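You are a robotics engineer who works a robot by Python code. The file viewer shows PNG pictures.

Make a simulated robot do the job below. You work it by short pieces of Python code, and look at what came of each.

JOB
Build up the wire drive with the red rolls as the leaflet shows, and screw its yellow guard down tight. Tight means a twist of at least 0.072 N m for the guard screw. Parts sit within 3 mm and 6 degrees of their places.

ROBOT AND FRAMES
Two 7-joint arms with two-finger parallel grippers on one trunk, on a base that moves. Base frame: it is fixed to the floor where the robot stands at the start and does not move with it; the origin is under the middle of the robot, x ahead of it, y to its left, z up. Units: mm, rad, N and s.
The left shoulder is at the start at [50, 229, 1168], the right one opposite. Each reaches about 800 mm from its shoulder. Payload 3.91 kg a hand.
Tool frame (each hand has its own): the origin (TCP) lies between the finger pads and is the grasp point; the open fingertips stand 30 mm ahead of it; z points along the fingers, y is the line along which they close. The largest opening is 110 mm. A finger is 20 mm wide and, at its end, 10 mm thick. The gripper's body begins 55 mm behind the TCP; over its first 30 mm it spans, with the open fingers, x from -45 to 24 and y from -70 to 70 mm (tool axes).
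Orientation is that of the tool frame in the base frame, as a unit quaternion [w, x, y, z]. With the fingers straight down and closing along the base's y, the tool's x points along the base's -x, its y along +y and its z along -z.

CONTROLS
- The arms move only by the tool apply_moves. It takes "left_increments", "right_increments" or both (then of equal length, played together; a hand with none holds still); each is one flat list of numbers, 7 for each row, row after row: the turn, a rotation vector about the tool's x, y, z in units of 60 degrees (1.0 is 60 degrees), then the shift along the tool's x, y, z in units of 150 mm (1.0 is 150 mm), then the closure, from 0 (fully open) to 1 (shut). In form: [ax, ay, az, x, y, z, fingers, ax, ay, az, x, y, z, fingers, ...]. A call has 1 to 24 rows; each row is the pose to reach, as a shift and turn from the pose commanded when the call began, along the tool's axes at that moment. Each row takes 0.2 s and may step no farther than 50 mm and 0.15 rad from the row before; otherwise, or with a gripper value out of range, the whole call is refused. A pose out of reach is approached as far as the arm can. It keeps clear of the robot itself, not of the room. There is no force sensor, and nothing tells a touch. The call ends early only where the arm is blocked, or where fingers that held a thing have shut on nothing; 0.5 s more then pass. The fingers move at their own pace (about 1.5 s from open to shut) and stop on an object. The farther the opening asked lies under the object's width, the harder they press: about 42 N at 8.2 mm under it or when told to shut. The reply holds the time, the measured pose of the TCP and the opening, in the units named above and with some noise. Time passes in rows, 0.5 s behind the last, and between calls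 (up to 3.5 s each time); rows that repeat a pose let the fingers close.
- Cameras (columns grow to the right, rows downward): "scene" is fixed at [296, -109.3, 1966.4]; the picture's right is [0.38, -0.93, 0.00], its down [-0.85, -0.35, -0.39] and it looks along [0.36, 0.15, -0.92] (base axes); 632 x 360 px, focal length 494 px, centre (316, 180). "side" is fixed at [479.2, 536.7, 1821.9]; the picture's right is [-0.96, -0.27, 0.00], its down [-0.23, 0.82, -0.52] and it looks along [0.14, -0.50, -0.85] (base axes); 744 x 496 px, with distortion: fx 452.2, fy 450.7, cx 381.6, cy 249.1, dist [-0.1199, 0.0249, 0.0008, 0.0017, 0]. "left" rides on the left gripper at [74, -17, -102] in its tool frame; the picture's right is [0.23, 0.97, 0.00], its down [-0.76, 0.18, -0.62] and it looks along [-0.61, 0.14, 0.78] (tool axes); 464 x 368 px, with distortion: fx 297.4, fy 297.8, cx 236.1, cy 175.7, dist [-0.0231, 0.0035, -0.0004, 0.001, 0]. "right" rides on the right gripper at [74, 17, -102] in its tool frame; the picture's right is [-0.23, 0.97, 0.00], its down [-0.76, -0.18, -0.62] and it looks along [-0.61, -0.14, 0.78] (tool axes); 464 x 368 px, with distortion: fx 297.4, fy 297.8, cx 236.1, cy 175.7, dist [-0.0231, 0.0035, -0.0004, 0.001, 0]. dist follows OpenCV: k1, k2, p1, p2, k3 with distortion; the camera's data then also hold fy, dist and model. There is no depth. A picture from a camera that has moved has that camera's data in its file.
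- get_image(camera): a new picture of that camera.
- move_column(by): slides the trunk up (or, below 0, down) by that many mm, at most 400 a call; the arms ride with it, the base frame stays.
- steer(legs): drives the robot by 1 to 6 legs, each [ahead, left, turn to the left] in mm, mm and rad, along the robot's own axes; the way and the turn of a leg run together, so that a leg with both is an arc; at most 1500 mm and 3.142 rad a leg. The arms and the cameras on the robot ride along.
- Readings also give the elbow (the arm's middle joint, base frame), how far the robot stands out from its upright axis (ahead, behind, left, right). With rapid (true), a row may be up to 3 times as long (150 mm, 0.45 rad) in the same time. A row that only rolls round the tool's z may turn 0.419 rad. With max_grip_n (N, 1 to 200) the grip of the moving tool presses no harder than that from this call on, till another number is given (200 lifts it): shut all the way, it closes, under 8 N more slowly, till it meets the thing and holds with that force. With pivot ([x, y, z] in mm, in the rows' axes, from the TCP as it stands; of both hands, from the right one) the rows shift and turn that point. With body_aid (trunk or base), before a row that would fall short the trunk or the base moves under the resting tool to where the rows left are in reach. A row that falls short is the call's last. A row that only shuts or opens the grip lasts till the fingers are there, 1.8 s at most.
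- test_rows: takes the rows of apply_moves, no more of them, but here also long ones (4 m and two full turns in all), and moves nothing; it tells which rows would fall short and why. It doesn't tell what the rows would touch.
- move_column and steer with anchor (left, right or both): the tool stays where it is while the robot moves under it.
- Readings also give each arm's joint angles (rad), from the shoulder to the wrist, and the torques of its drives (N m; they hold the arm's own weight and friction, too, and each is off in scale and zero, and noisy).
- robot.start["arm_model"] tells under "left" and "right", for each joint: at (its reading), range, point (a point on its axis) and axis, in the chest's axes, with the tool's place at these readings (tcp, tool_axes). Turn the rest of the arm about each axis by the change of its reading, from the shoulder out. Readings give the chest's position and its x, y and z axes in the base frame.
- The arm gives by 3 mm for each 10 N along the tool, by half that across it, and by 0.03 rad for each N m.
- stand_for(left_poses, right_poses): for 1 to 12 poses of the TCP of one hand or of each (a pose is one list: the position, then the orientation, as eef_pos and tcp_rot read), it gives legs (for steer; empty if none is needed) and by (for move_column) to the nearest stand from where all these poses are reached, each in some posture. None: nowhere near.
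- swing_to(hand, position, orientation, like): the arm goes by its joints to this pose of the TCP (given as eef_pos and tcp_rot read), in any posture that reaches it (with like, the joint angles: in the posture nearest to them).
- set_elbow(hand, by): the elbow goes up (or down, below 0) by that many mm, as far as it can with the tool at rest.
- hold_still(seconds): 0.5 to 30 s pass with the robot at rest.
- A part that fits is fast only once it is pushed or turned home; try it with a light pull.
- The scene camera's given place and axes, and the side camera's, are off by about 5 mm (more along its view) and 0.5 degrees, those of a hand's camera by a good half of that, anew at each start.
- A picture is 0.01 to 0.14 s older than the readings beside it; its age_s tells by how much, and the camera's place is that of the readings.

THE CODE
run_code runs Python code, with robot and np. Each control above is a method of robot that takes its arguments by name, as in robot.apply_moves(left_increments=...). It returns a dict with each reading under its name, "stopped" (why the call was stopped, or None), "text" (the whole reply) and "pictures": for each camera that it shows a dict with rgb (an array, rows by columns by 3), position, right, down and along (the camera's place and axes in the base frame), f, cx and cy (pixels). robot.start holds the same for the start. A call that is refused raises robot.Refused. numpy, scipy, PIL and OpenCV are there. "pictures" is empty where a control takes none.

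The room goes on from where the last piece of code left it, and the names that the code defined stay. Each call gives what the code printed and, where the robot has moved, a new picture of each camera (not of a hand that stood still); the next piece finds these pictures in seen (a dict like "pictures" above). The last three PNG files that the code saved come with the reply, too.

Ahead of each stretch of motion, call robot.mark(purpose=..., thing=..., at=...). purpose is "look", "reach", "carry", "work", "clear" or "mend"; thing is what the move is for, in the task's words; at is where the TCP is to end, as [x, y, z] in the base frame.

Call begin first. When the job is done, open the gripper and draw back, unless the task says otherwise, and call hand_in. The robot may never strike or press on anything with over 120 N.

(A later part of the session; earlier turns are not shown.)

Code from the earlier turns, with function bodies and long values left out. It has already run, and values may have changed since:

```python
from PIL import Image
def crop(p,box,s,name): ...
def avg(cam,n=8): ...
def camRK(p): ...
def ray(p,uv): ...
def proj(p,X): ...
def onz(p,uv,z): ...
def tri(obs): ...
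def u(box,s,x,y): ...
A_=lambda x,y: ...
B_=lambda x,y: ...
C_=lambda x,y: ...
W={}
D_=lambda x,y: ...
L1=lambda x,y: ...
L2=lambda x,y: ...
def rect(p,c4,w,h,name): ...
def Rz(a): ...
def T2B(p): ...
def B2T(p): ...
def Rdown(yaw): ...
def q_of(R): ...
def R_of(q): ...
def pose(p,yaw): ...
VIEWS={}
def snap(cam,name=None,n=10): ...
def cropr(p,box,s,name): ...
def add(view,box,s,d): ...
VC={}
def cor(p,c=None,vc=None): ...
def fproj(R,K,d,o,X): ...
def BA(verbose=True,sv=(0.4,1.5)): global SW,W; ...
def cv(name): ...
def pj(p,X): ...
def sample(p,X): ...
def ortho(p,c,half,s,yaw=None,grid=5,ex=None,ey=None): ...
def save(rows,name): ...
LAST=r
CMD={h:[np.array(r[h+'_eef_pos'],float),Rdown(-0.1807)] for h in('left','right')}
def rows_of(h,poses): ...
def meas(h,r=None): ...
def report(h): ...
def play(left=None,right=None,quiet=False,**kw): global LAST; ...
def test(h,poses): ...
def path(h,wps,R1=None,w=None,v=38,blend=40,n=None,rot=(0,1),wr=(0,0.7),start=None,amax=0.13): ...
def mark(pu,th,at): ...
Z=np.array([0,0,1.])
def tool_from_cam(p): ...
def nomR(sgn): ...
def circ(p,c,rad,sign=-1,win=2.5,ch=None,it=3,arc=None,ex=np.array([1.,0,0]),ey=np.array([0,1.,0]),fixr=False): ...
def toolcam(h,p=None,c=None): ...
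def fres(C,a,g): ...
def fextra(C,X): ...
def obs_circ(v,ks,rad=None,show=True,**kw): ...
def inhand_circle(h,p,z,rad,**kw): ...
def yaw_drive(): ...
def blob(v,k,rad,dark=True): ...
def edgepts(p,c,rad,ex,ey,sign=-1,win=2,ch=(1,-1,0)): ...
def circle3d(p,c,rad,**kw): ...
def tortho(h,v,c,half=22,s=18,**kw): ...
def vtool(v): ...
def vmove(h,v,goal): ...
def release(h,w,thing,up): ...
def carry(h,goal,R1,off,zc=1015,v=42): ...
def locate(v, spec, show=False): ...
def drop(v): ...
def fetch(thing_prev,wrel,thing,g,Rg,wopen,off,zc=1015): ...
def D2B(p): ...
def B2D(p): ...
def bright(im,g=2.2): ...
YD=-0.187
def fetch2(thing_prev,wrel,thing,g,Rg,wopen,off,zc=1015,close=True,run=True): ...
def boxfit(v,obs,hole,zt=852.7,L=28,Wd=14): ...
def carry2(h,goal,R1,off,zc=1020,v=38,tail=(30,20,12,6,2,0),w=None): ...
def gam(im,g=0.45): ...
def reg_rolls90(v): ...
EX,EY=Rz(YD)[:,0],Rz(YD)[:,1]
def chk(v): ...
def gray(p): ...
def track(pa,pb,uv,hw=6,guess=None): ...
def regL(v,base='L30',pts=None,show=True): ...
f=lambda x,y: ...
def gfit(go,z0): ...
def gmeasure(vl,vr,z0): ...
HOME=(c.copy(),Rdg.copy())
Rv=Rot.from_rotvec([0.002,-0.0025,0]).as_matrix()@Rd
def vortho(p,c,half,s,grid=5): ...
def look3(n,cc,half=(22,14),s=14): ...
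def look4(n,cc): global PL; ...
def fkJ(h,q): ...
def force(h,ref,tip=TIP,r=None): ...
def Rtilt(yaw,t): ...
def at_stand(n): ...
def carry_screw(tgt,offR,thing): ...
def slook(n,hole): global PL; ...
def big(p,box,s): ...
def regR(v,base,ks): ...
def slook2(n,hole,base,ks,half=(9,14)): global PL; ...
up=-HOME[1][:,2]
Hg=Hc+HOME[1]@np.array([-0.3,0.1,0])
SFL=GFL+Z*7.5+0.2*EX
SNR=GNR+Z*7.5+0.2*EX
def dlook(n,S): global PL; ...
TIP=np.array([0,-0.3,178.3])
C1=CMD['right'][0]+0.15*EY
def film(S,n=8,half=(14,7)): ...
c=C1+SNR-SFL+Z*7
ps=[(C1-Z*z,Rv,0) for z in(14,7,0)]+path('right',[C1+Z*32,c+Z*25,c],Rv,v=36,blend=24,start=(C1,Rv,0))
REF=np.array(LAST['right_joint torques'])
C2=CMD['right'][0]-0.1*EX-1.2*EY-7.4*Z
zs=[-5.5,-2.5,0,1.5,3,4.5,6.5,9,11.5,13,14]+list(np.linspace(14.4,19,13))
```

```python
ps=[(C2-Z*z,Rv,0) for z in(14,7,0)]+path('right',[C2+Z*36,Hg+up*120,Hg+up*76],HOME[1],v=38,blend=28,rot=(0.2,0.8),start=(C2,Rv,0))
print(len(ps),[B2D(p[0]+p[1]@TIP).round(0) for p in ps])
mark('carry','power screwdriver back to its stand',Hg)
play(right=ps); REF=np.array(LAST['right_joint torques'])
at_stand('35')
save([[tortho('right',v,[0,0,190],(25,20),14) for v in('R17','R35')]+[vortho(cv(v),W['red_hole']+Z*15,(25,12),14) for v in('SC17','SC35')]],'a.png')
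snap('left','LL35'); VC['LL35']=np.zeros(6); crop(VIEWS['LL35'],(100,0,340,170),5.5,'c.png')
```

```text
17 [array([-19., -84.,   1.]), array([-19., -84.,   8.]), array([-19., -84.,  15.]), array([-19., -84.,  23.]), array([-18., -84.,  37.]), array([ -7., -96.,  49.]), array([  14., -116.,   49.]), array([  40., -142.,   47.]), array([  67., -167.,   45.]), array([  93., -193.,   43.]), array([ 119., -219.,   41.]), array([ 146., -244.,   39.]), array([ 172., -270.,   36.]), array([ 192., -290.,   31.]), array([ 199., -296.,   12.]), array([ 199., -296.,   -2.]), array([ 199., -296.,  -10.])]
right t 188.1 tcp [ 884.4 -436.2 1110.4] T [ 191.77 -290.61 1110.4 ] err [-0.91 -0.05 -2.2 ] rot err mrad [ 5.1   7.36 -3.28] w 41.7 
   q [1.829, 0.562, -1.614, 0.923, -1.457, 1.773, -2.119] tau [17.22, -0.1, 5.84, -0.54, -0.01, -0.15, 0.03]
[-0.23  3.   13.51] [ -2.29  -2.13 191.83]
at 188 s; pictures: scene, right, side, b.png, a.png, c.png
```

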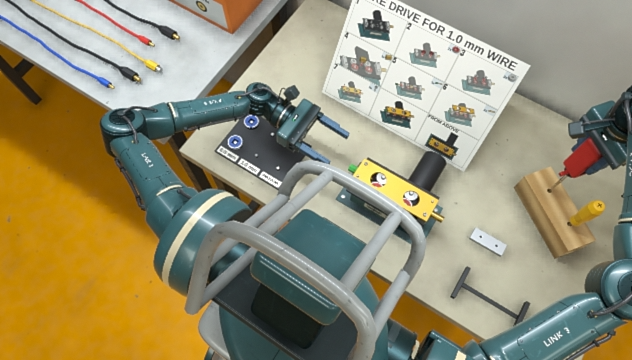

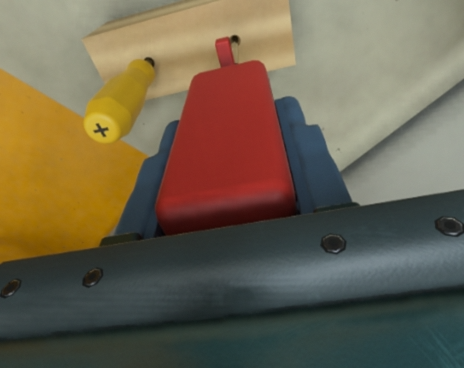

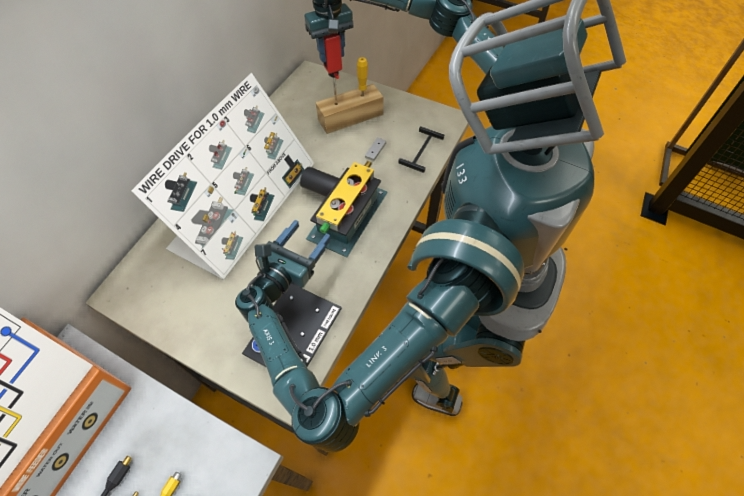

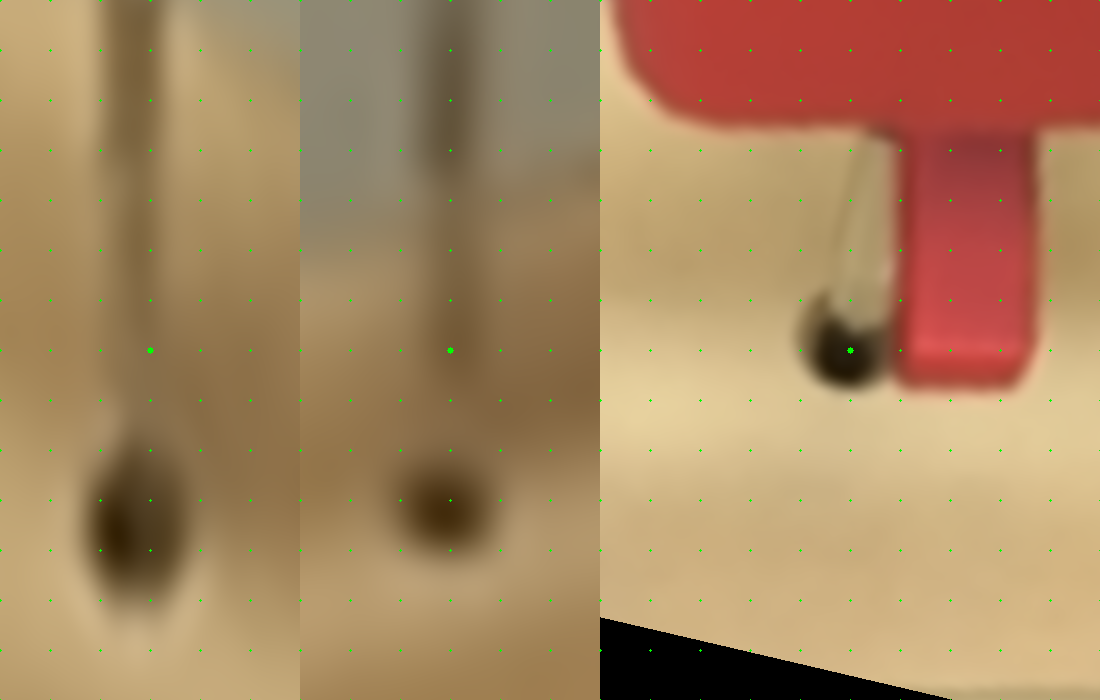

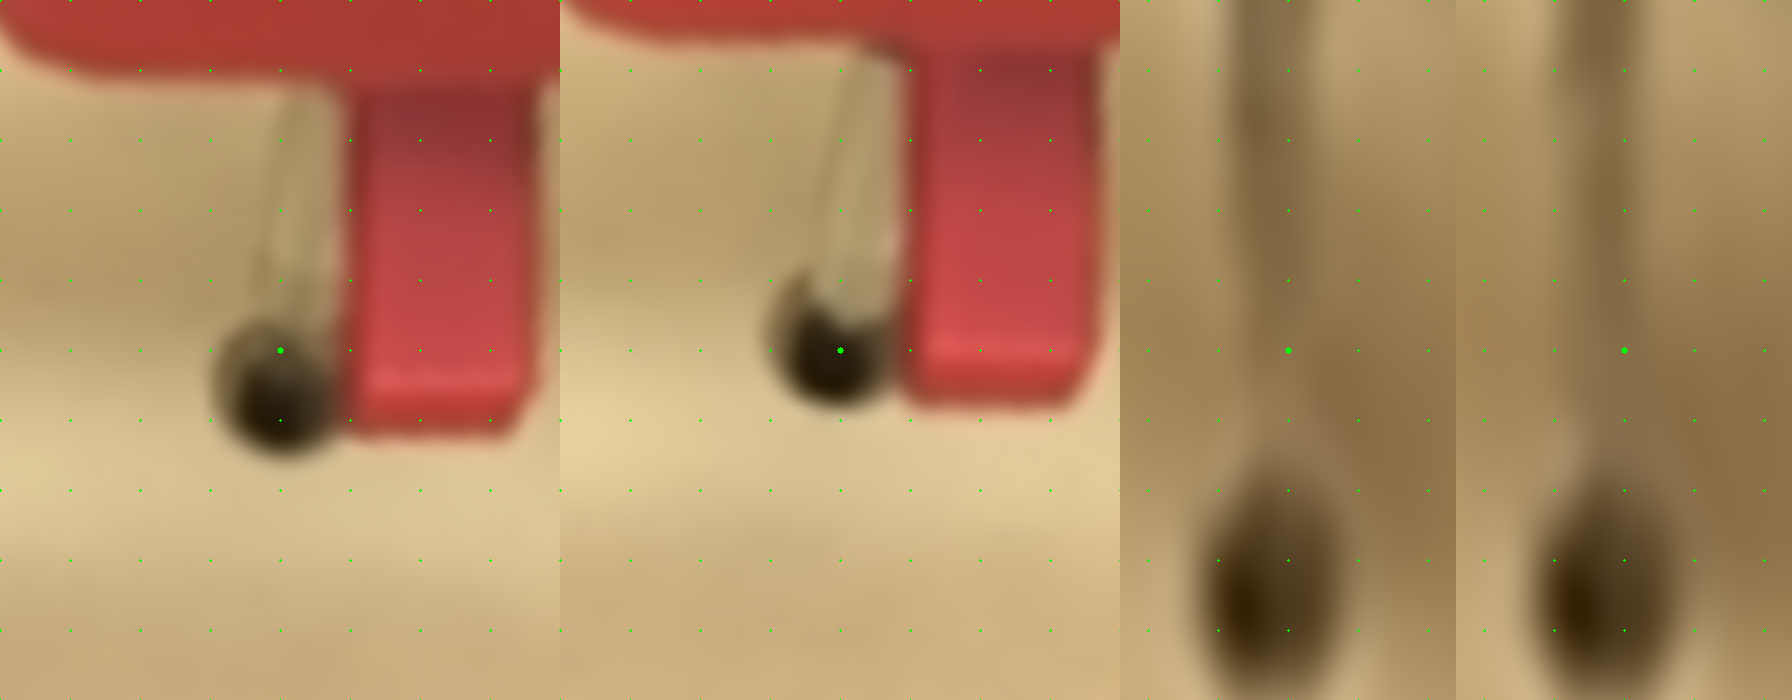

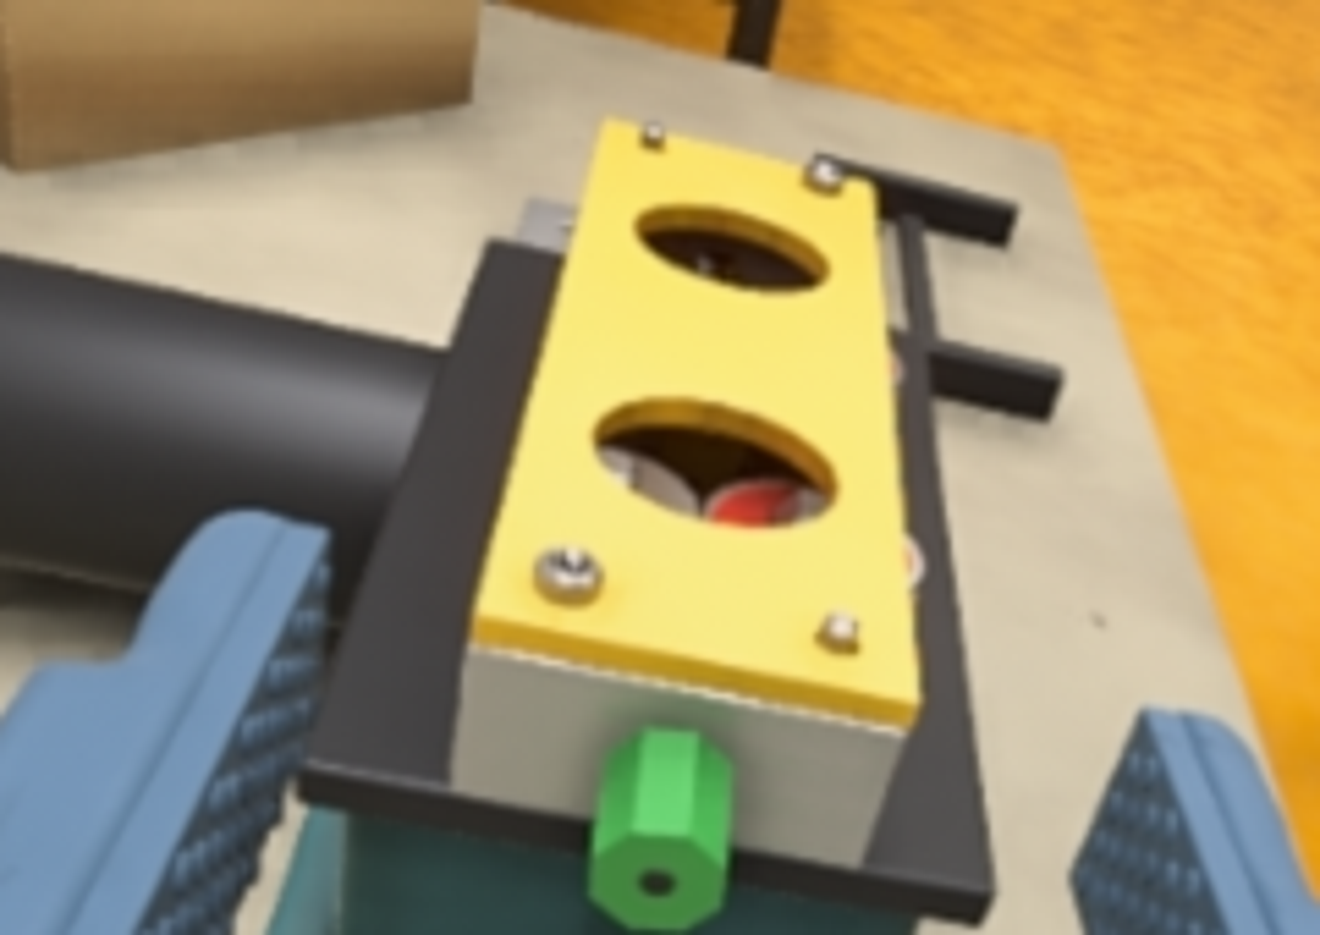

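```python
He=Hg+HOME[1]@np.array([-0.2,0.3,0])
play(right=[(He+up*z,HOME[1],0) for z in(71,65,57,46,34,21,11,4,0)])
force('right',REF,tip=TIP)
```

```text
right t 190.3 tcp [ 885.8 -436.7 1034.2] T [ 193.24 -290.84 1034.2 ] err [-0.59  0.19 -2.41] rot err mrad [ 5.1   7.36 -3.28] w 41.7 
   q [1.726, 0.607, -1.677, 1.012, -1.459, 1.621, -2.086] tau [17.34, 0.29, 6.25, -1.12, -0.01, -0.07, 0.01]
force on tip (robot axes) N [ 0.16  0.18 -1.15]  tau7 -0.02
at 190 s; pictures: scene, right, side
```

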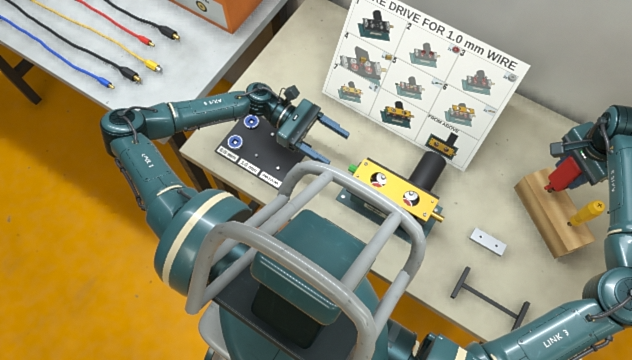

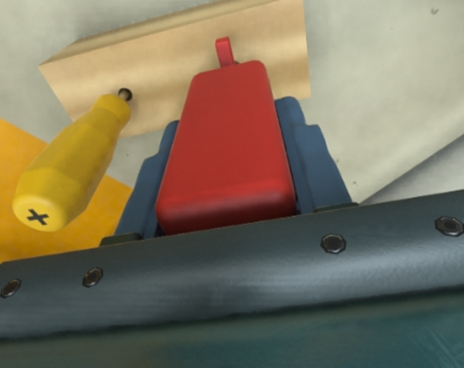

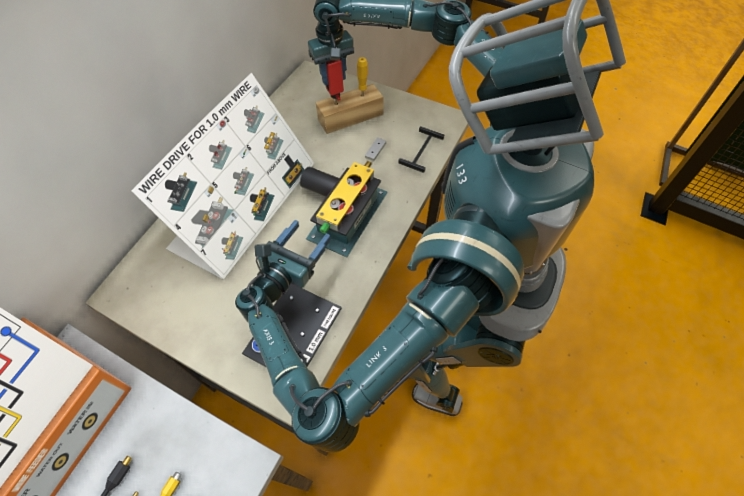

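```python
snap('left','LL36'); VC['LL36']=np.zeros(6); PL=regL('LL36',show=False)
cc=D2B([0,100,-14])
save([[ortho(p_,cc,(22,30),12,yaw=YD,grid=2) for p_ in(cv('L30'),PL)]],'a.png')
snap('scene','SC36'); VC['SC36']=VC['SC']; crop(VIEWS['SC36'],(310,0,540,250),5,'b.png')
snap('side','SD36'); VC['SD36']=VC['SD']; crop(VIEWS['SD36'],(130,70,400,290),5,'c.png')
pl,Rl=CMD['left']; psl=path('left',[pl+EY*50+Z*70],Rl,w=90,v=25); test('left',psl)
```

```text
every row is in reach
at 190 s; pictures: scene, side, a.png, b.png, c.png
```

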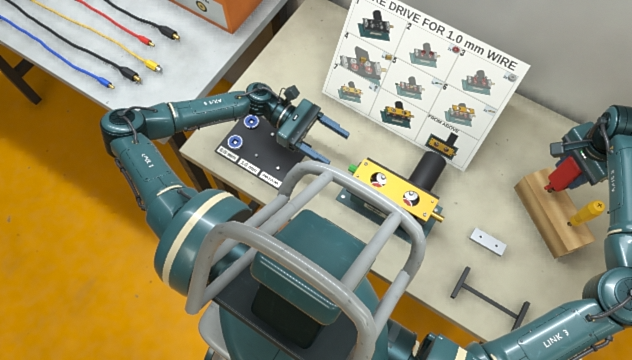

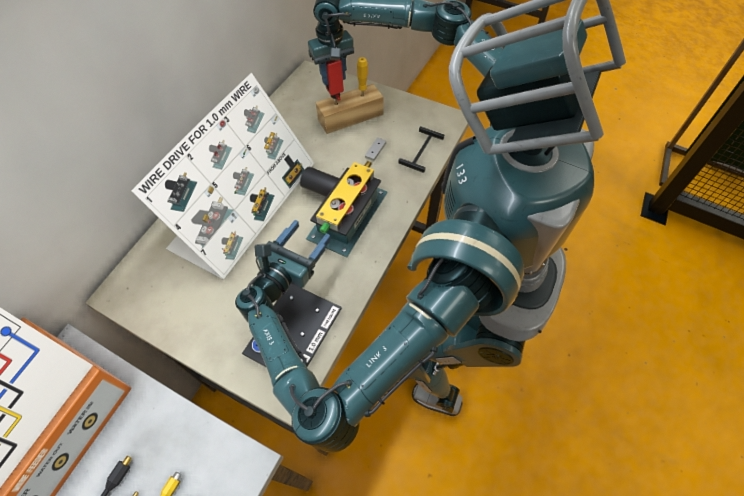

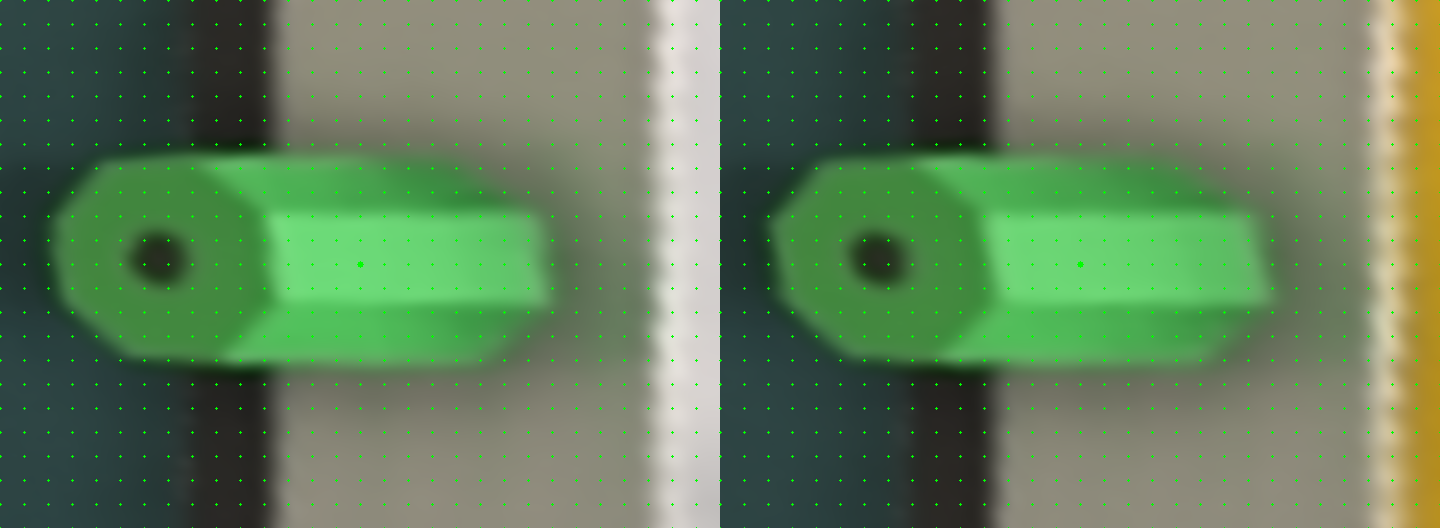

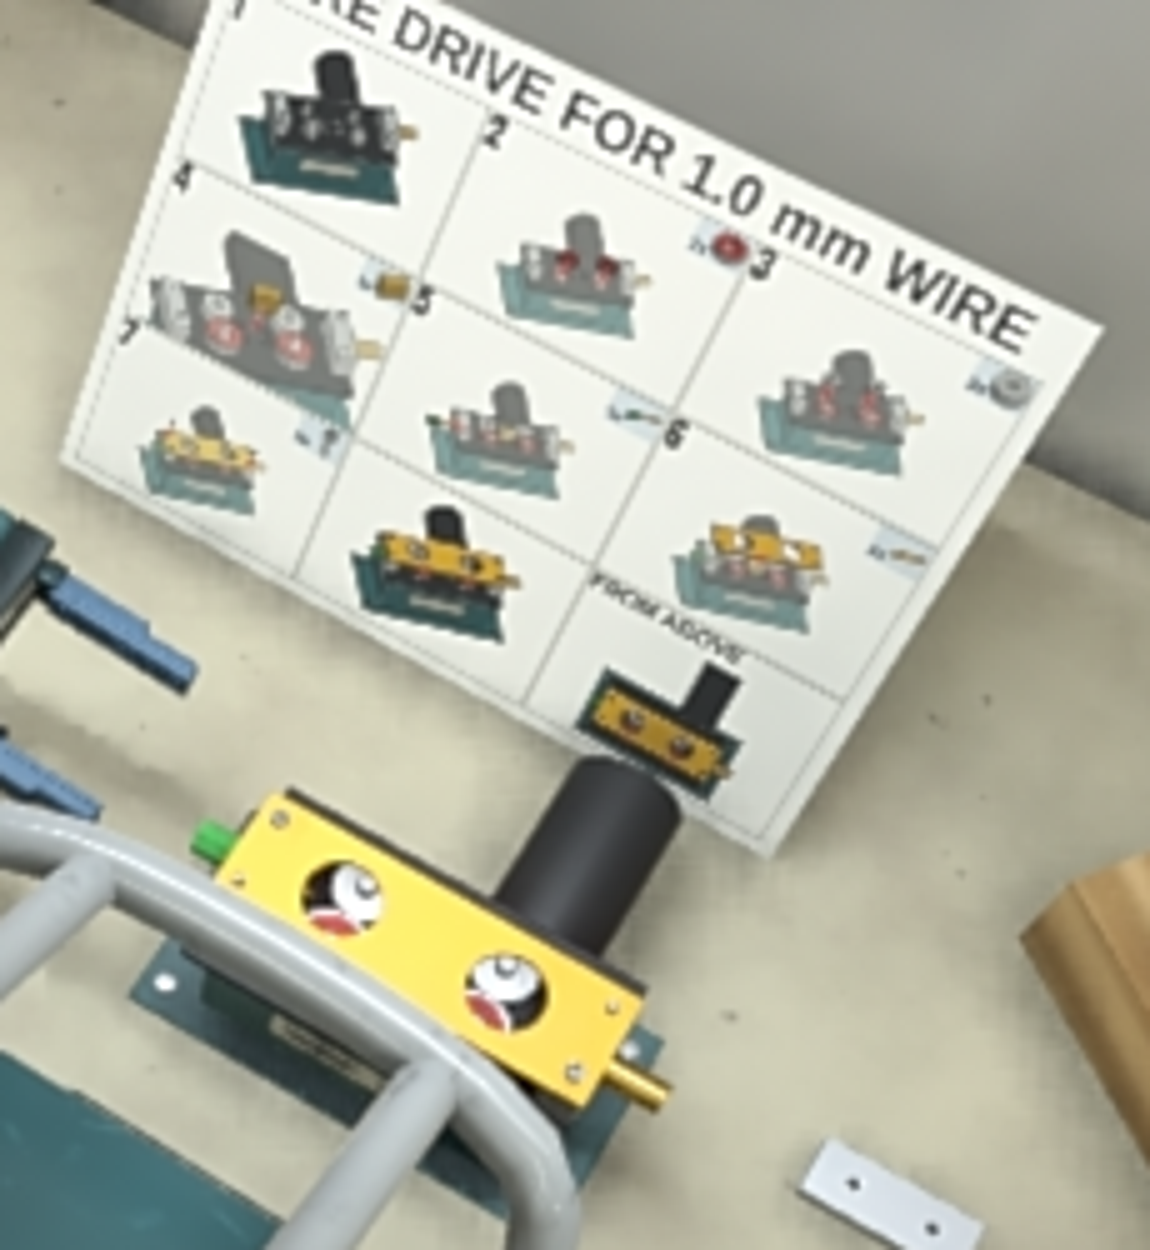

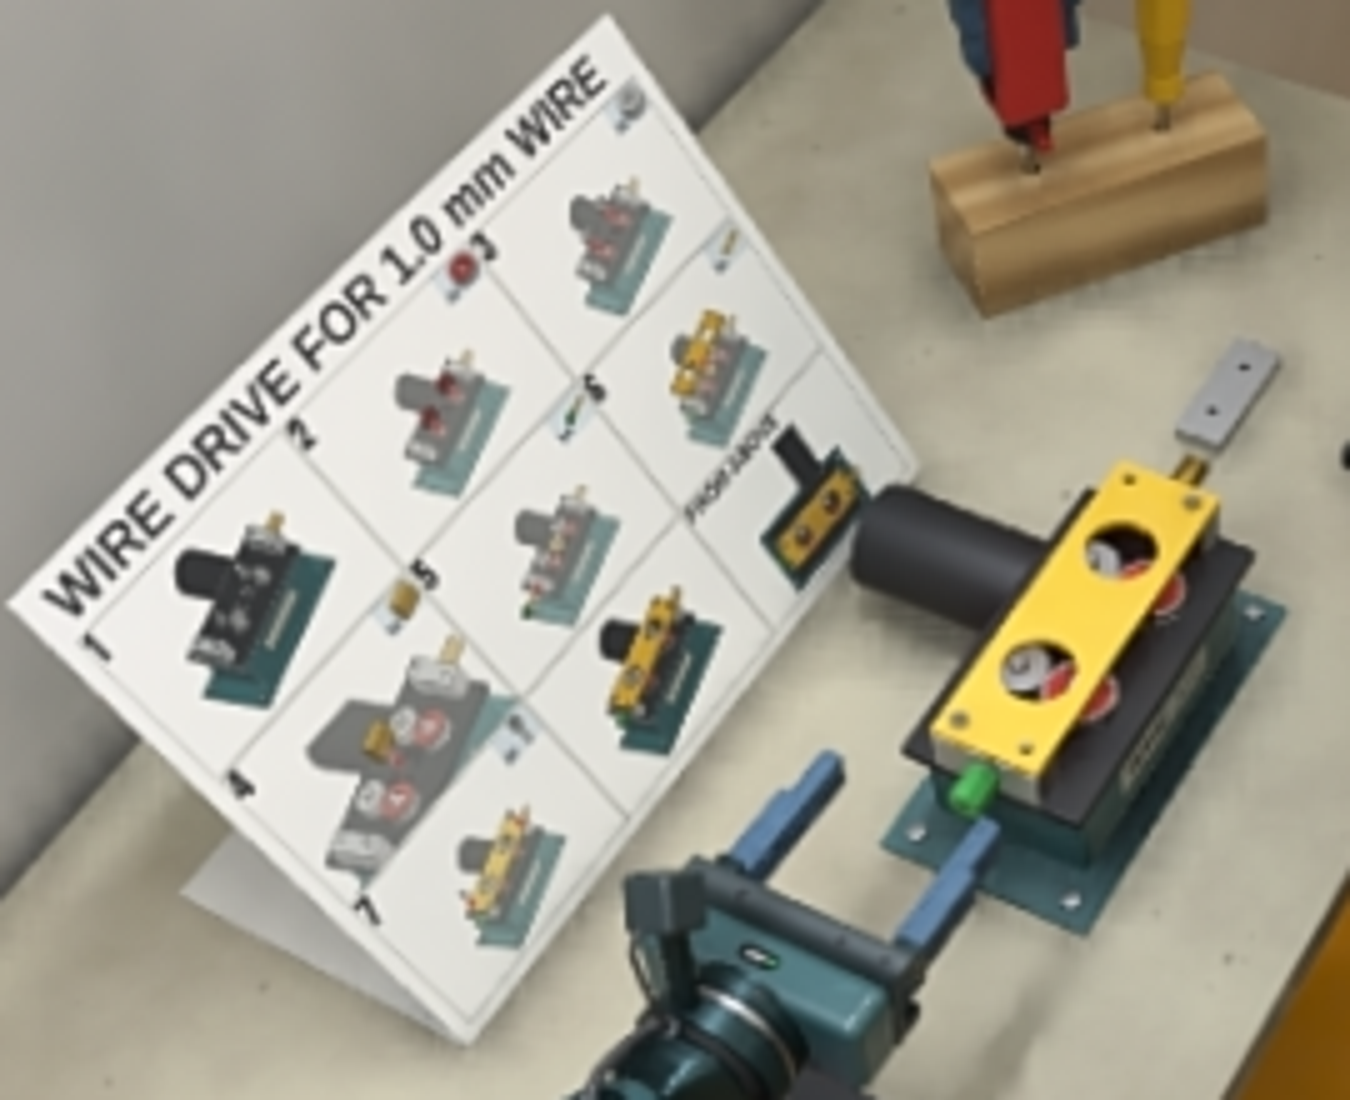

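```python
end=He+up*135+Rz(YD)@[-55,25,0]
mark('clear','power screwdriver',end)
play(right=[(He,HOME[1],68)],quiet=True)
psr=path('right',[He+up*120,end],HOME[1],w=85,v=30,blend=25,wr=(0.5,1))
psl=path('left',[pl+EY*50+Z*70],Rl,w=85,n=len(psr))
play(left=psl,right=psr)
for cam,v in(('scene','SC'),('side','SD')): snap(cam,v+'37'); VC[v+'37']=VC[v]
save([[vortho(cv(v),W['red_top']-Z*70,(100,45),3,grid=10) for v in('SC','SC37','SD','SD37')]],'a.png')
Image.fromarray(np.vstack([VIEWS[v]['rgb'] for v in('SC','SC37')]).astype(np.uint8)).resize((1264,1440),Image.BICUBIC).save('b.png')
```

```text
left t 193.2 tcp [ 787.2  114.  1053.1] T [  -6.02  231.92 1053.1 ] err [-1.43  0.25  1.01] rot err mrad [ 0.64 -3.29 -0.54] w 84.7 
   q [0.97, 1.346, -1.18, 1.787, -0.209, 1.14, -1.707] tau [6.48, 6.01, 6.14, 0.59, 1.32, 0.1, -0.04]
right t 193.2 tcp [ 834.5 -401.3 1169.8] T [ 136.25 -265.6  1169.8 ] err [-1.22 -0.6  -1.8 ] rot err mrad [-2.6  -0.16 -3.28] w 83.2 
   q [1.955, 0.653, -1.587, 1.199, -1.375, 1.878, -1.915] tau [13.5, -1.45, 5.49, -1.77, 0.02, -0.01, -0.13]
at 193 s; pictures: scene, right, left, side, a.png, b.png
```

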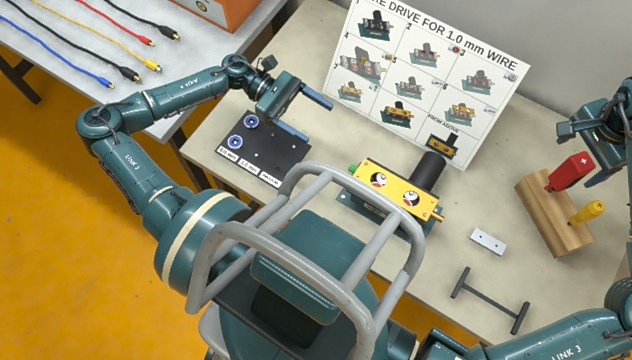

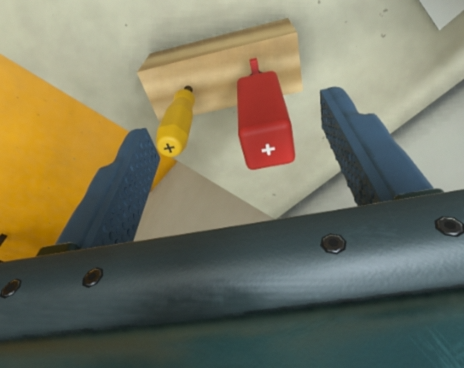

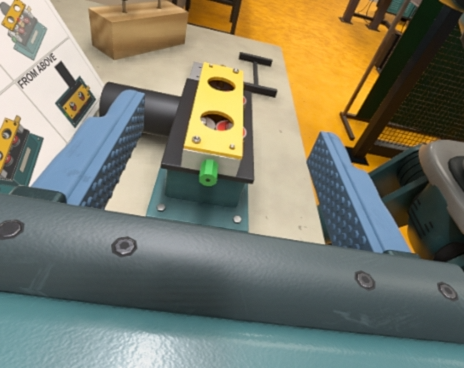

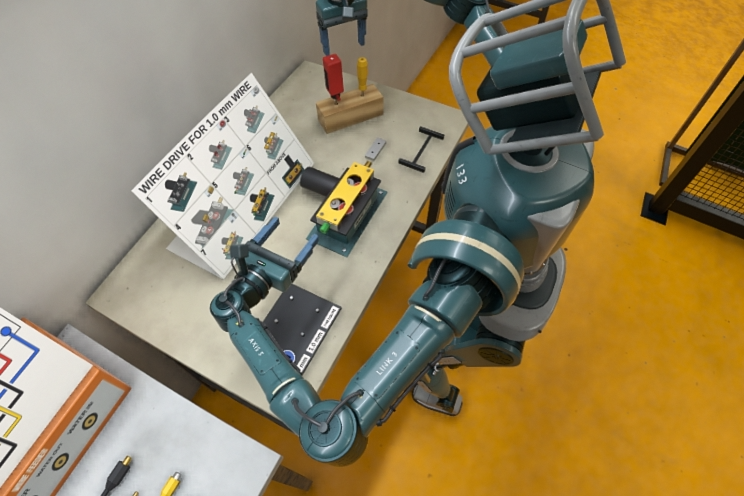

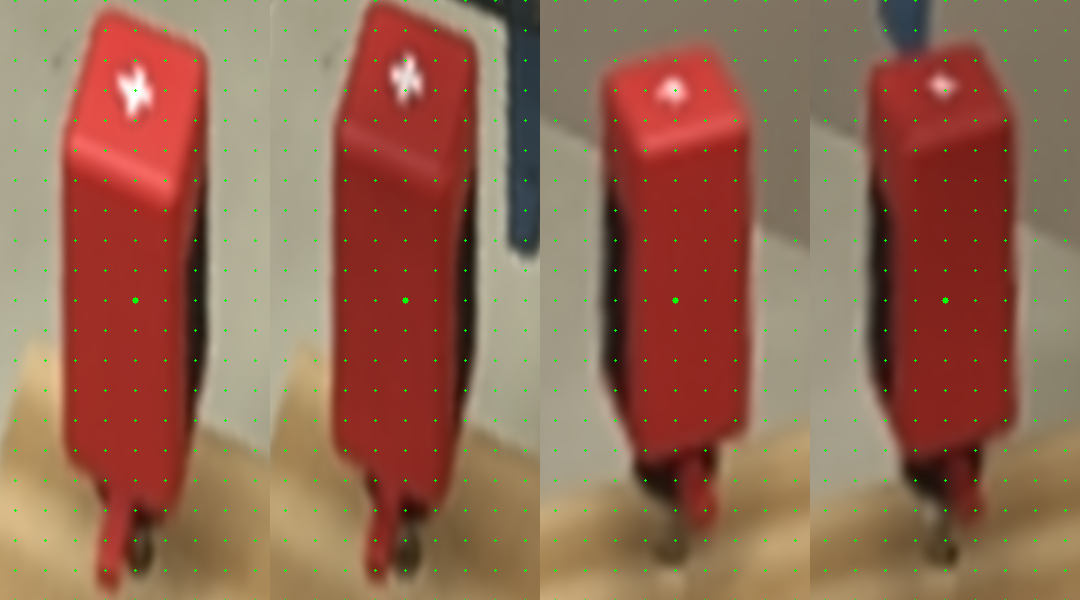

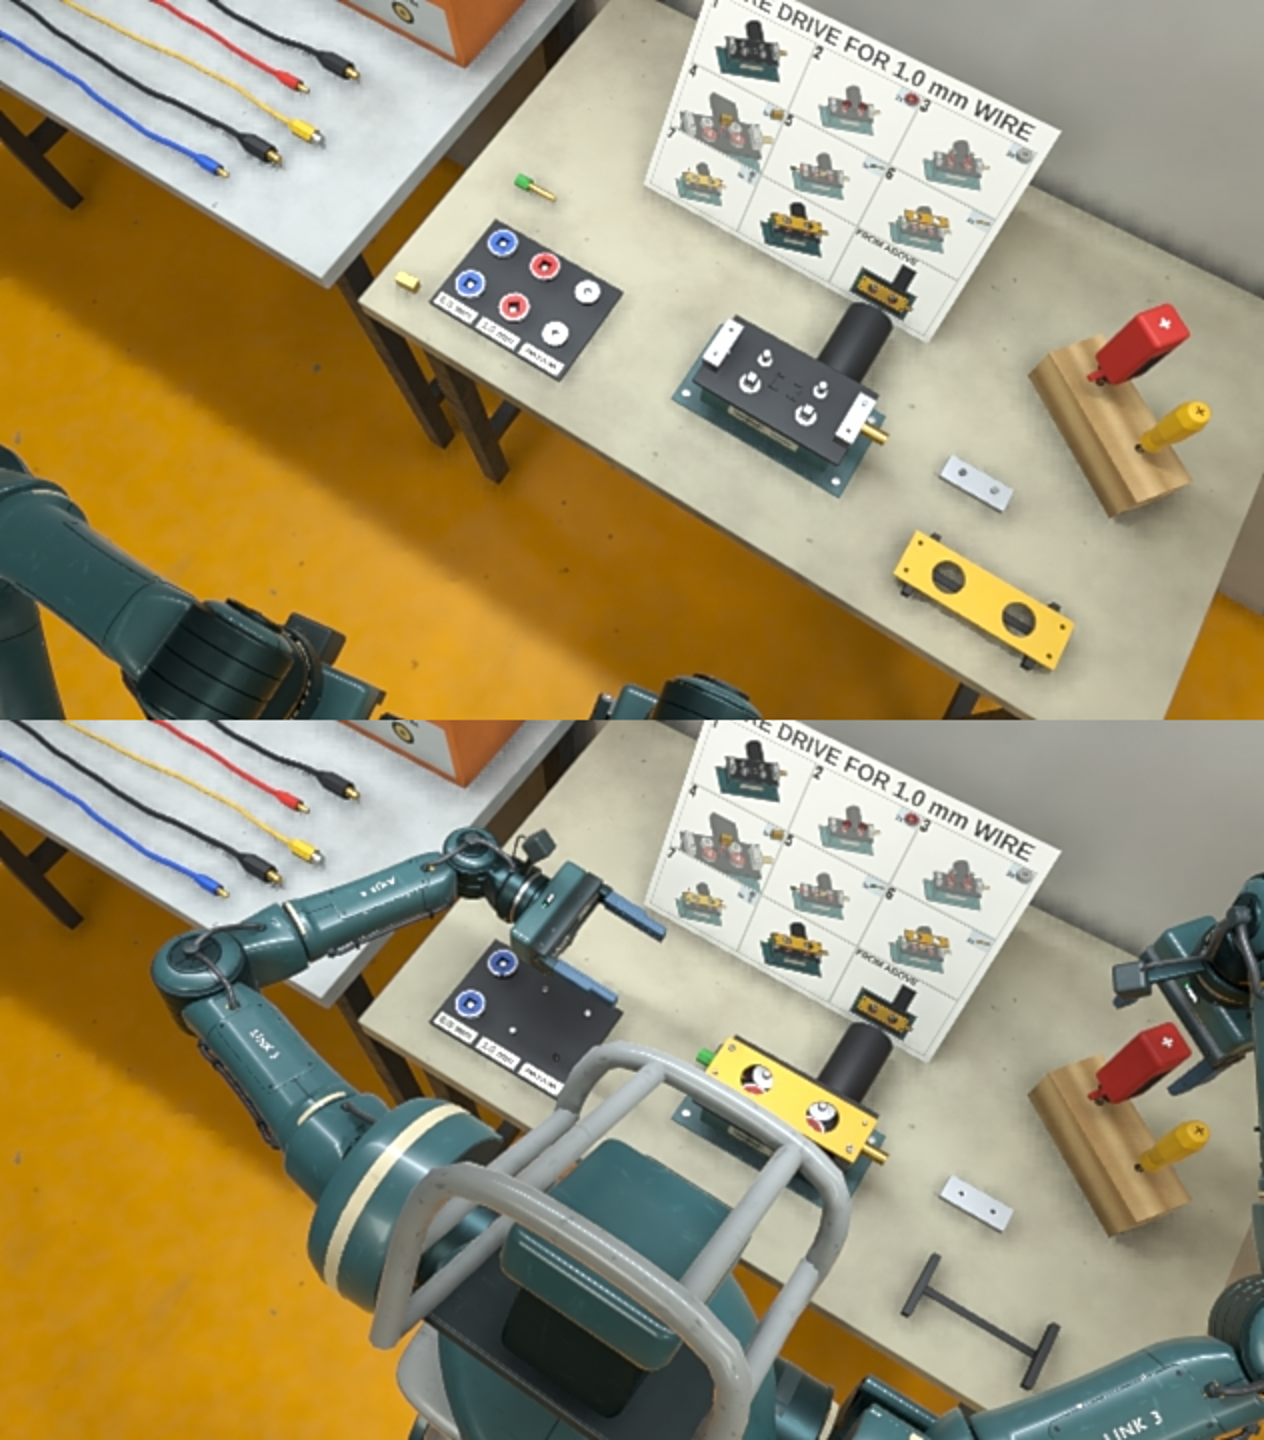

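Request:
hand_in()

```text
Handed in.
```

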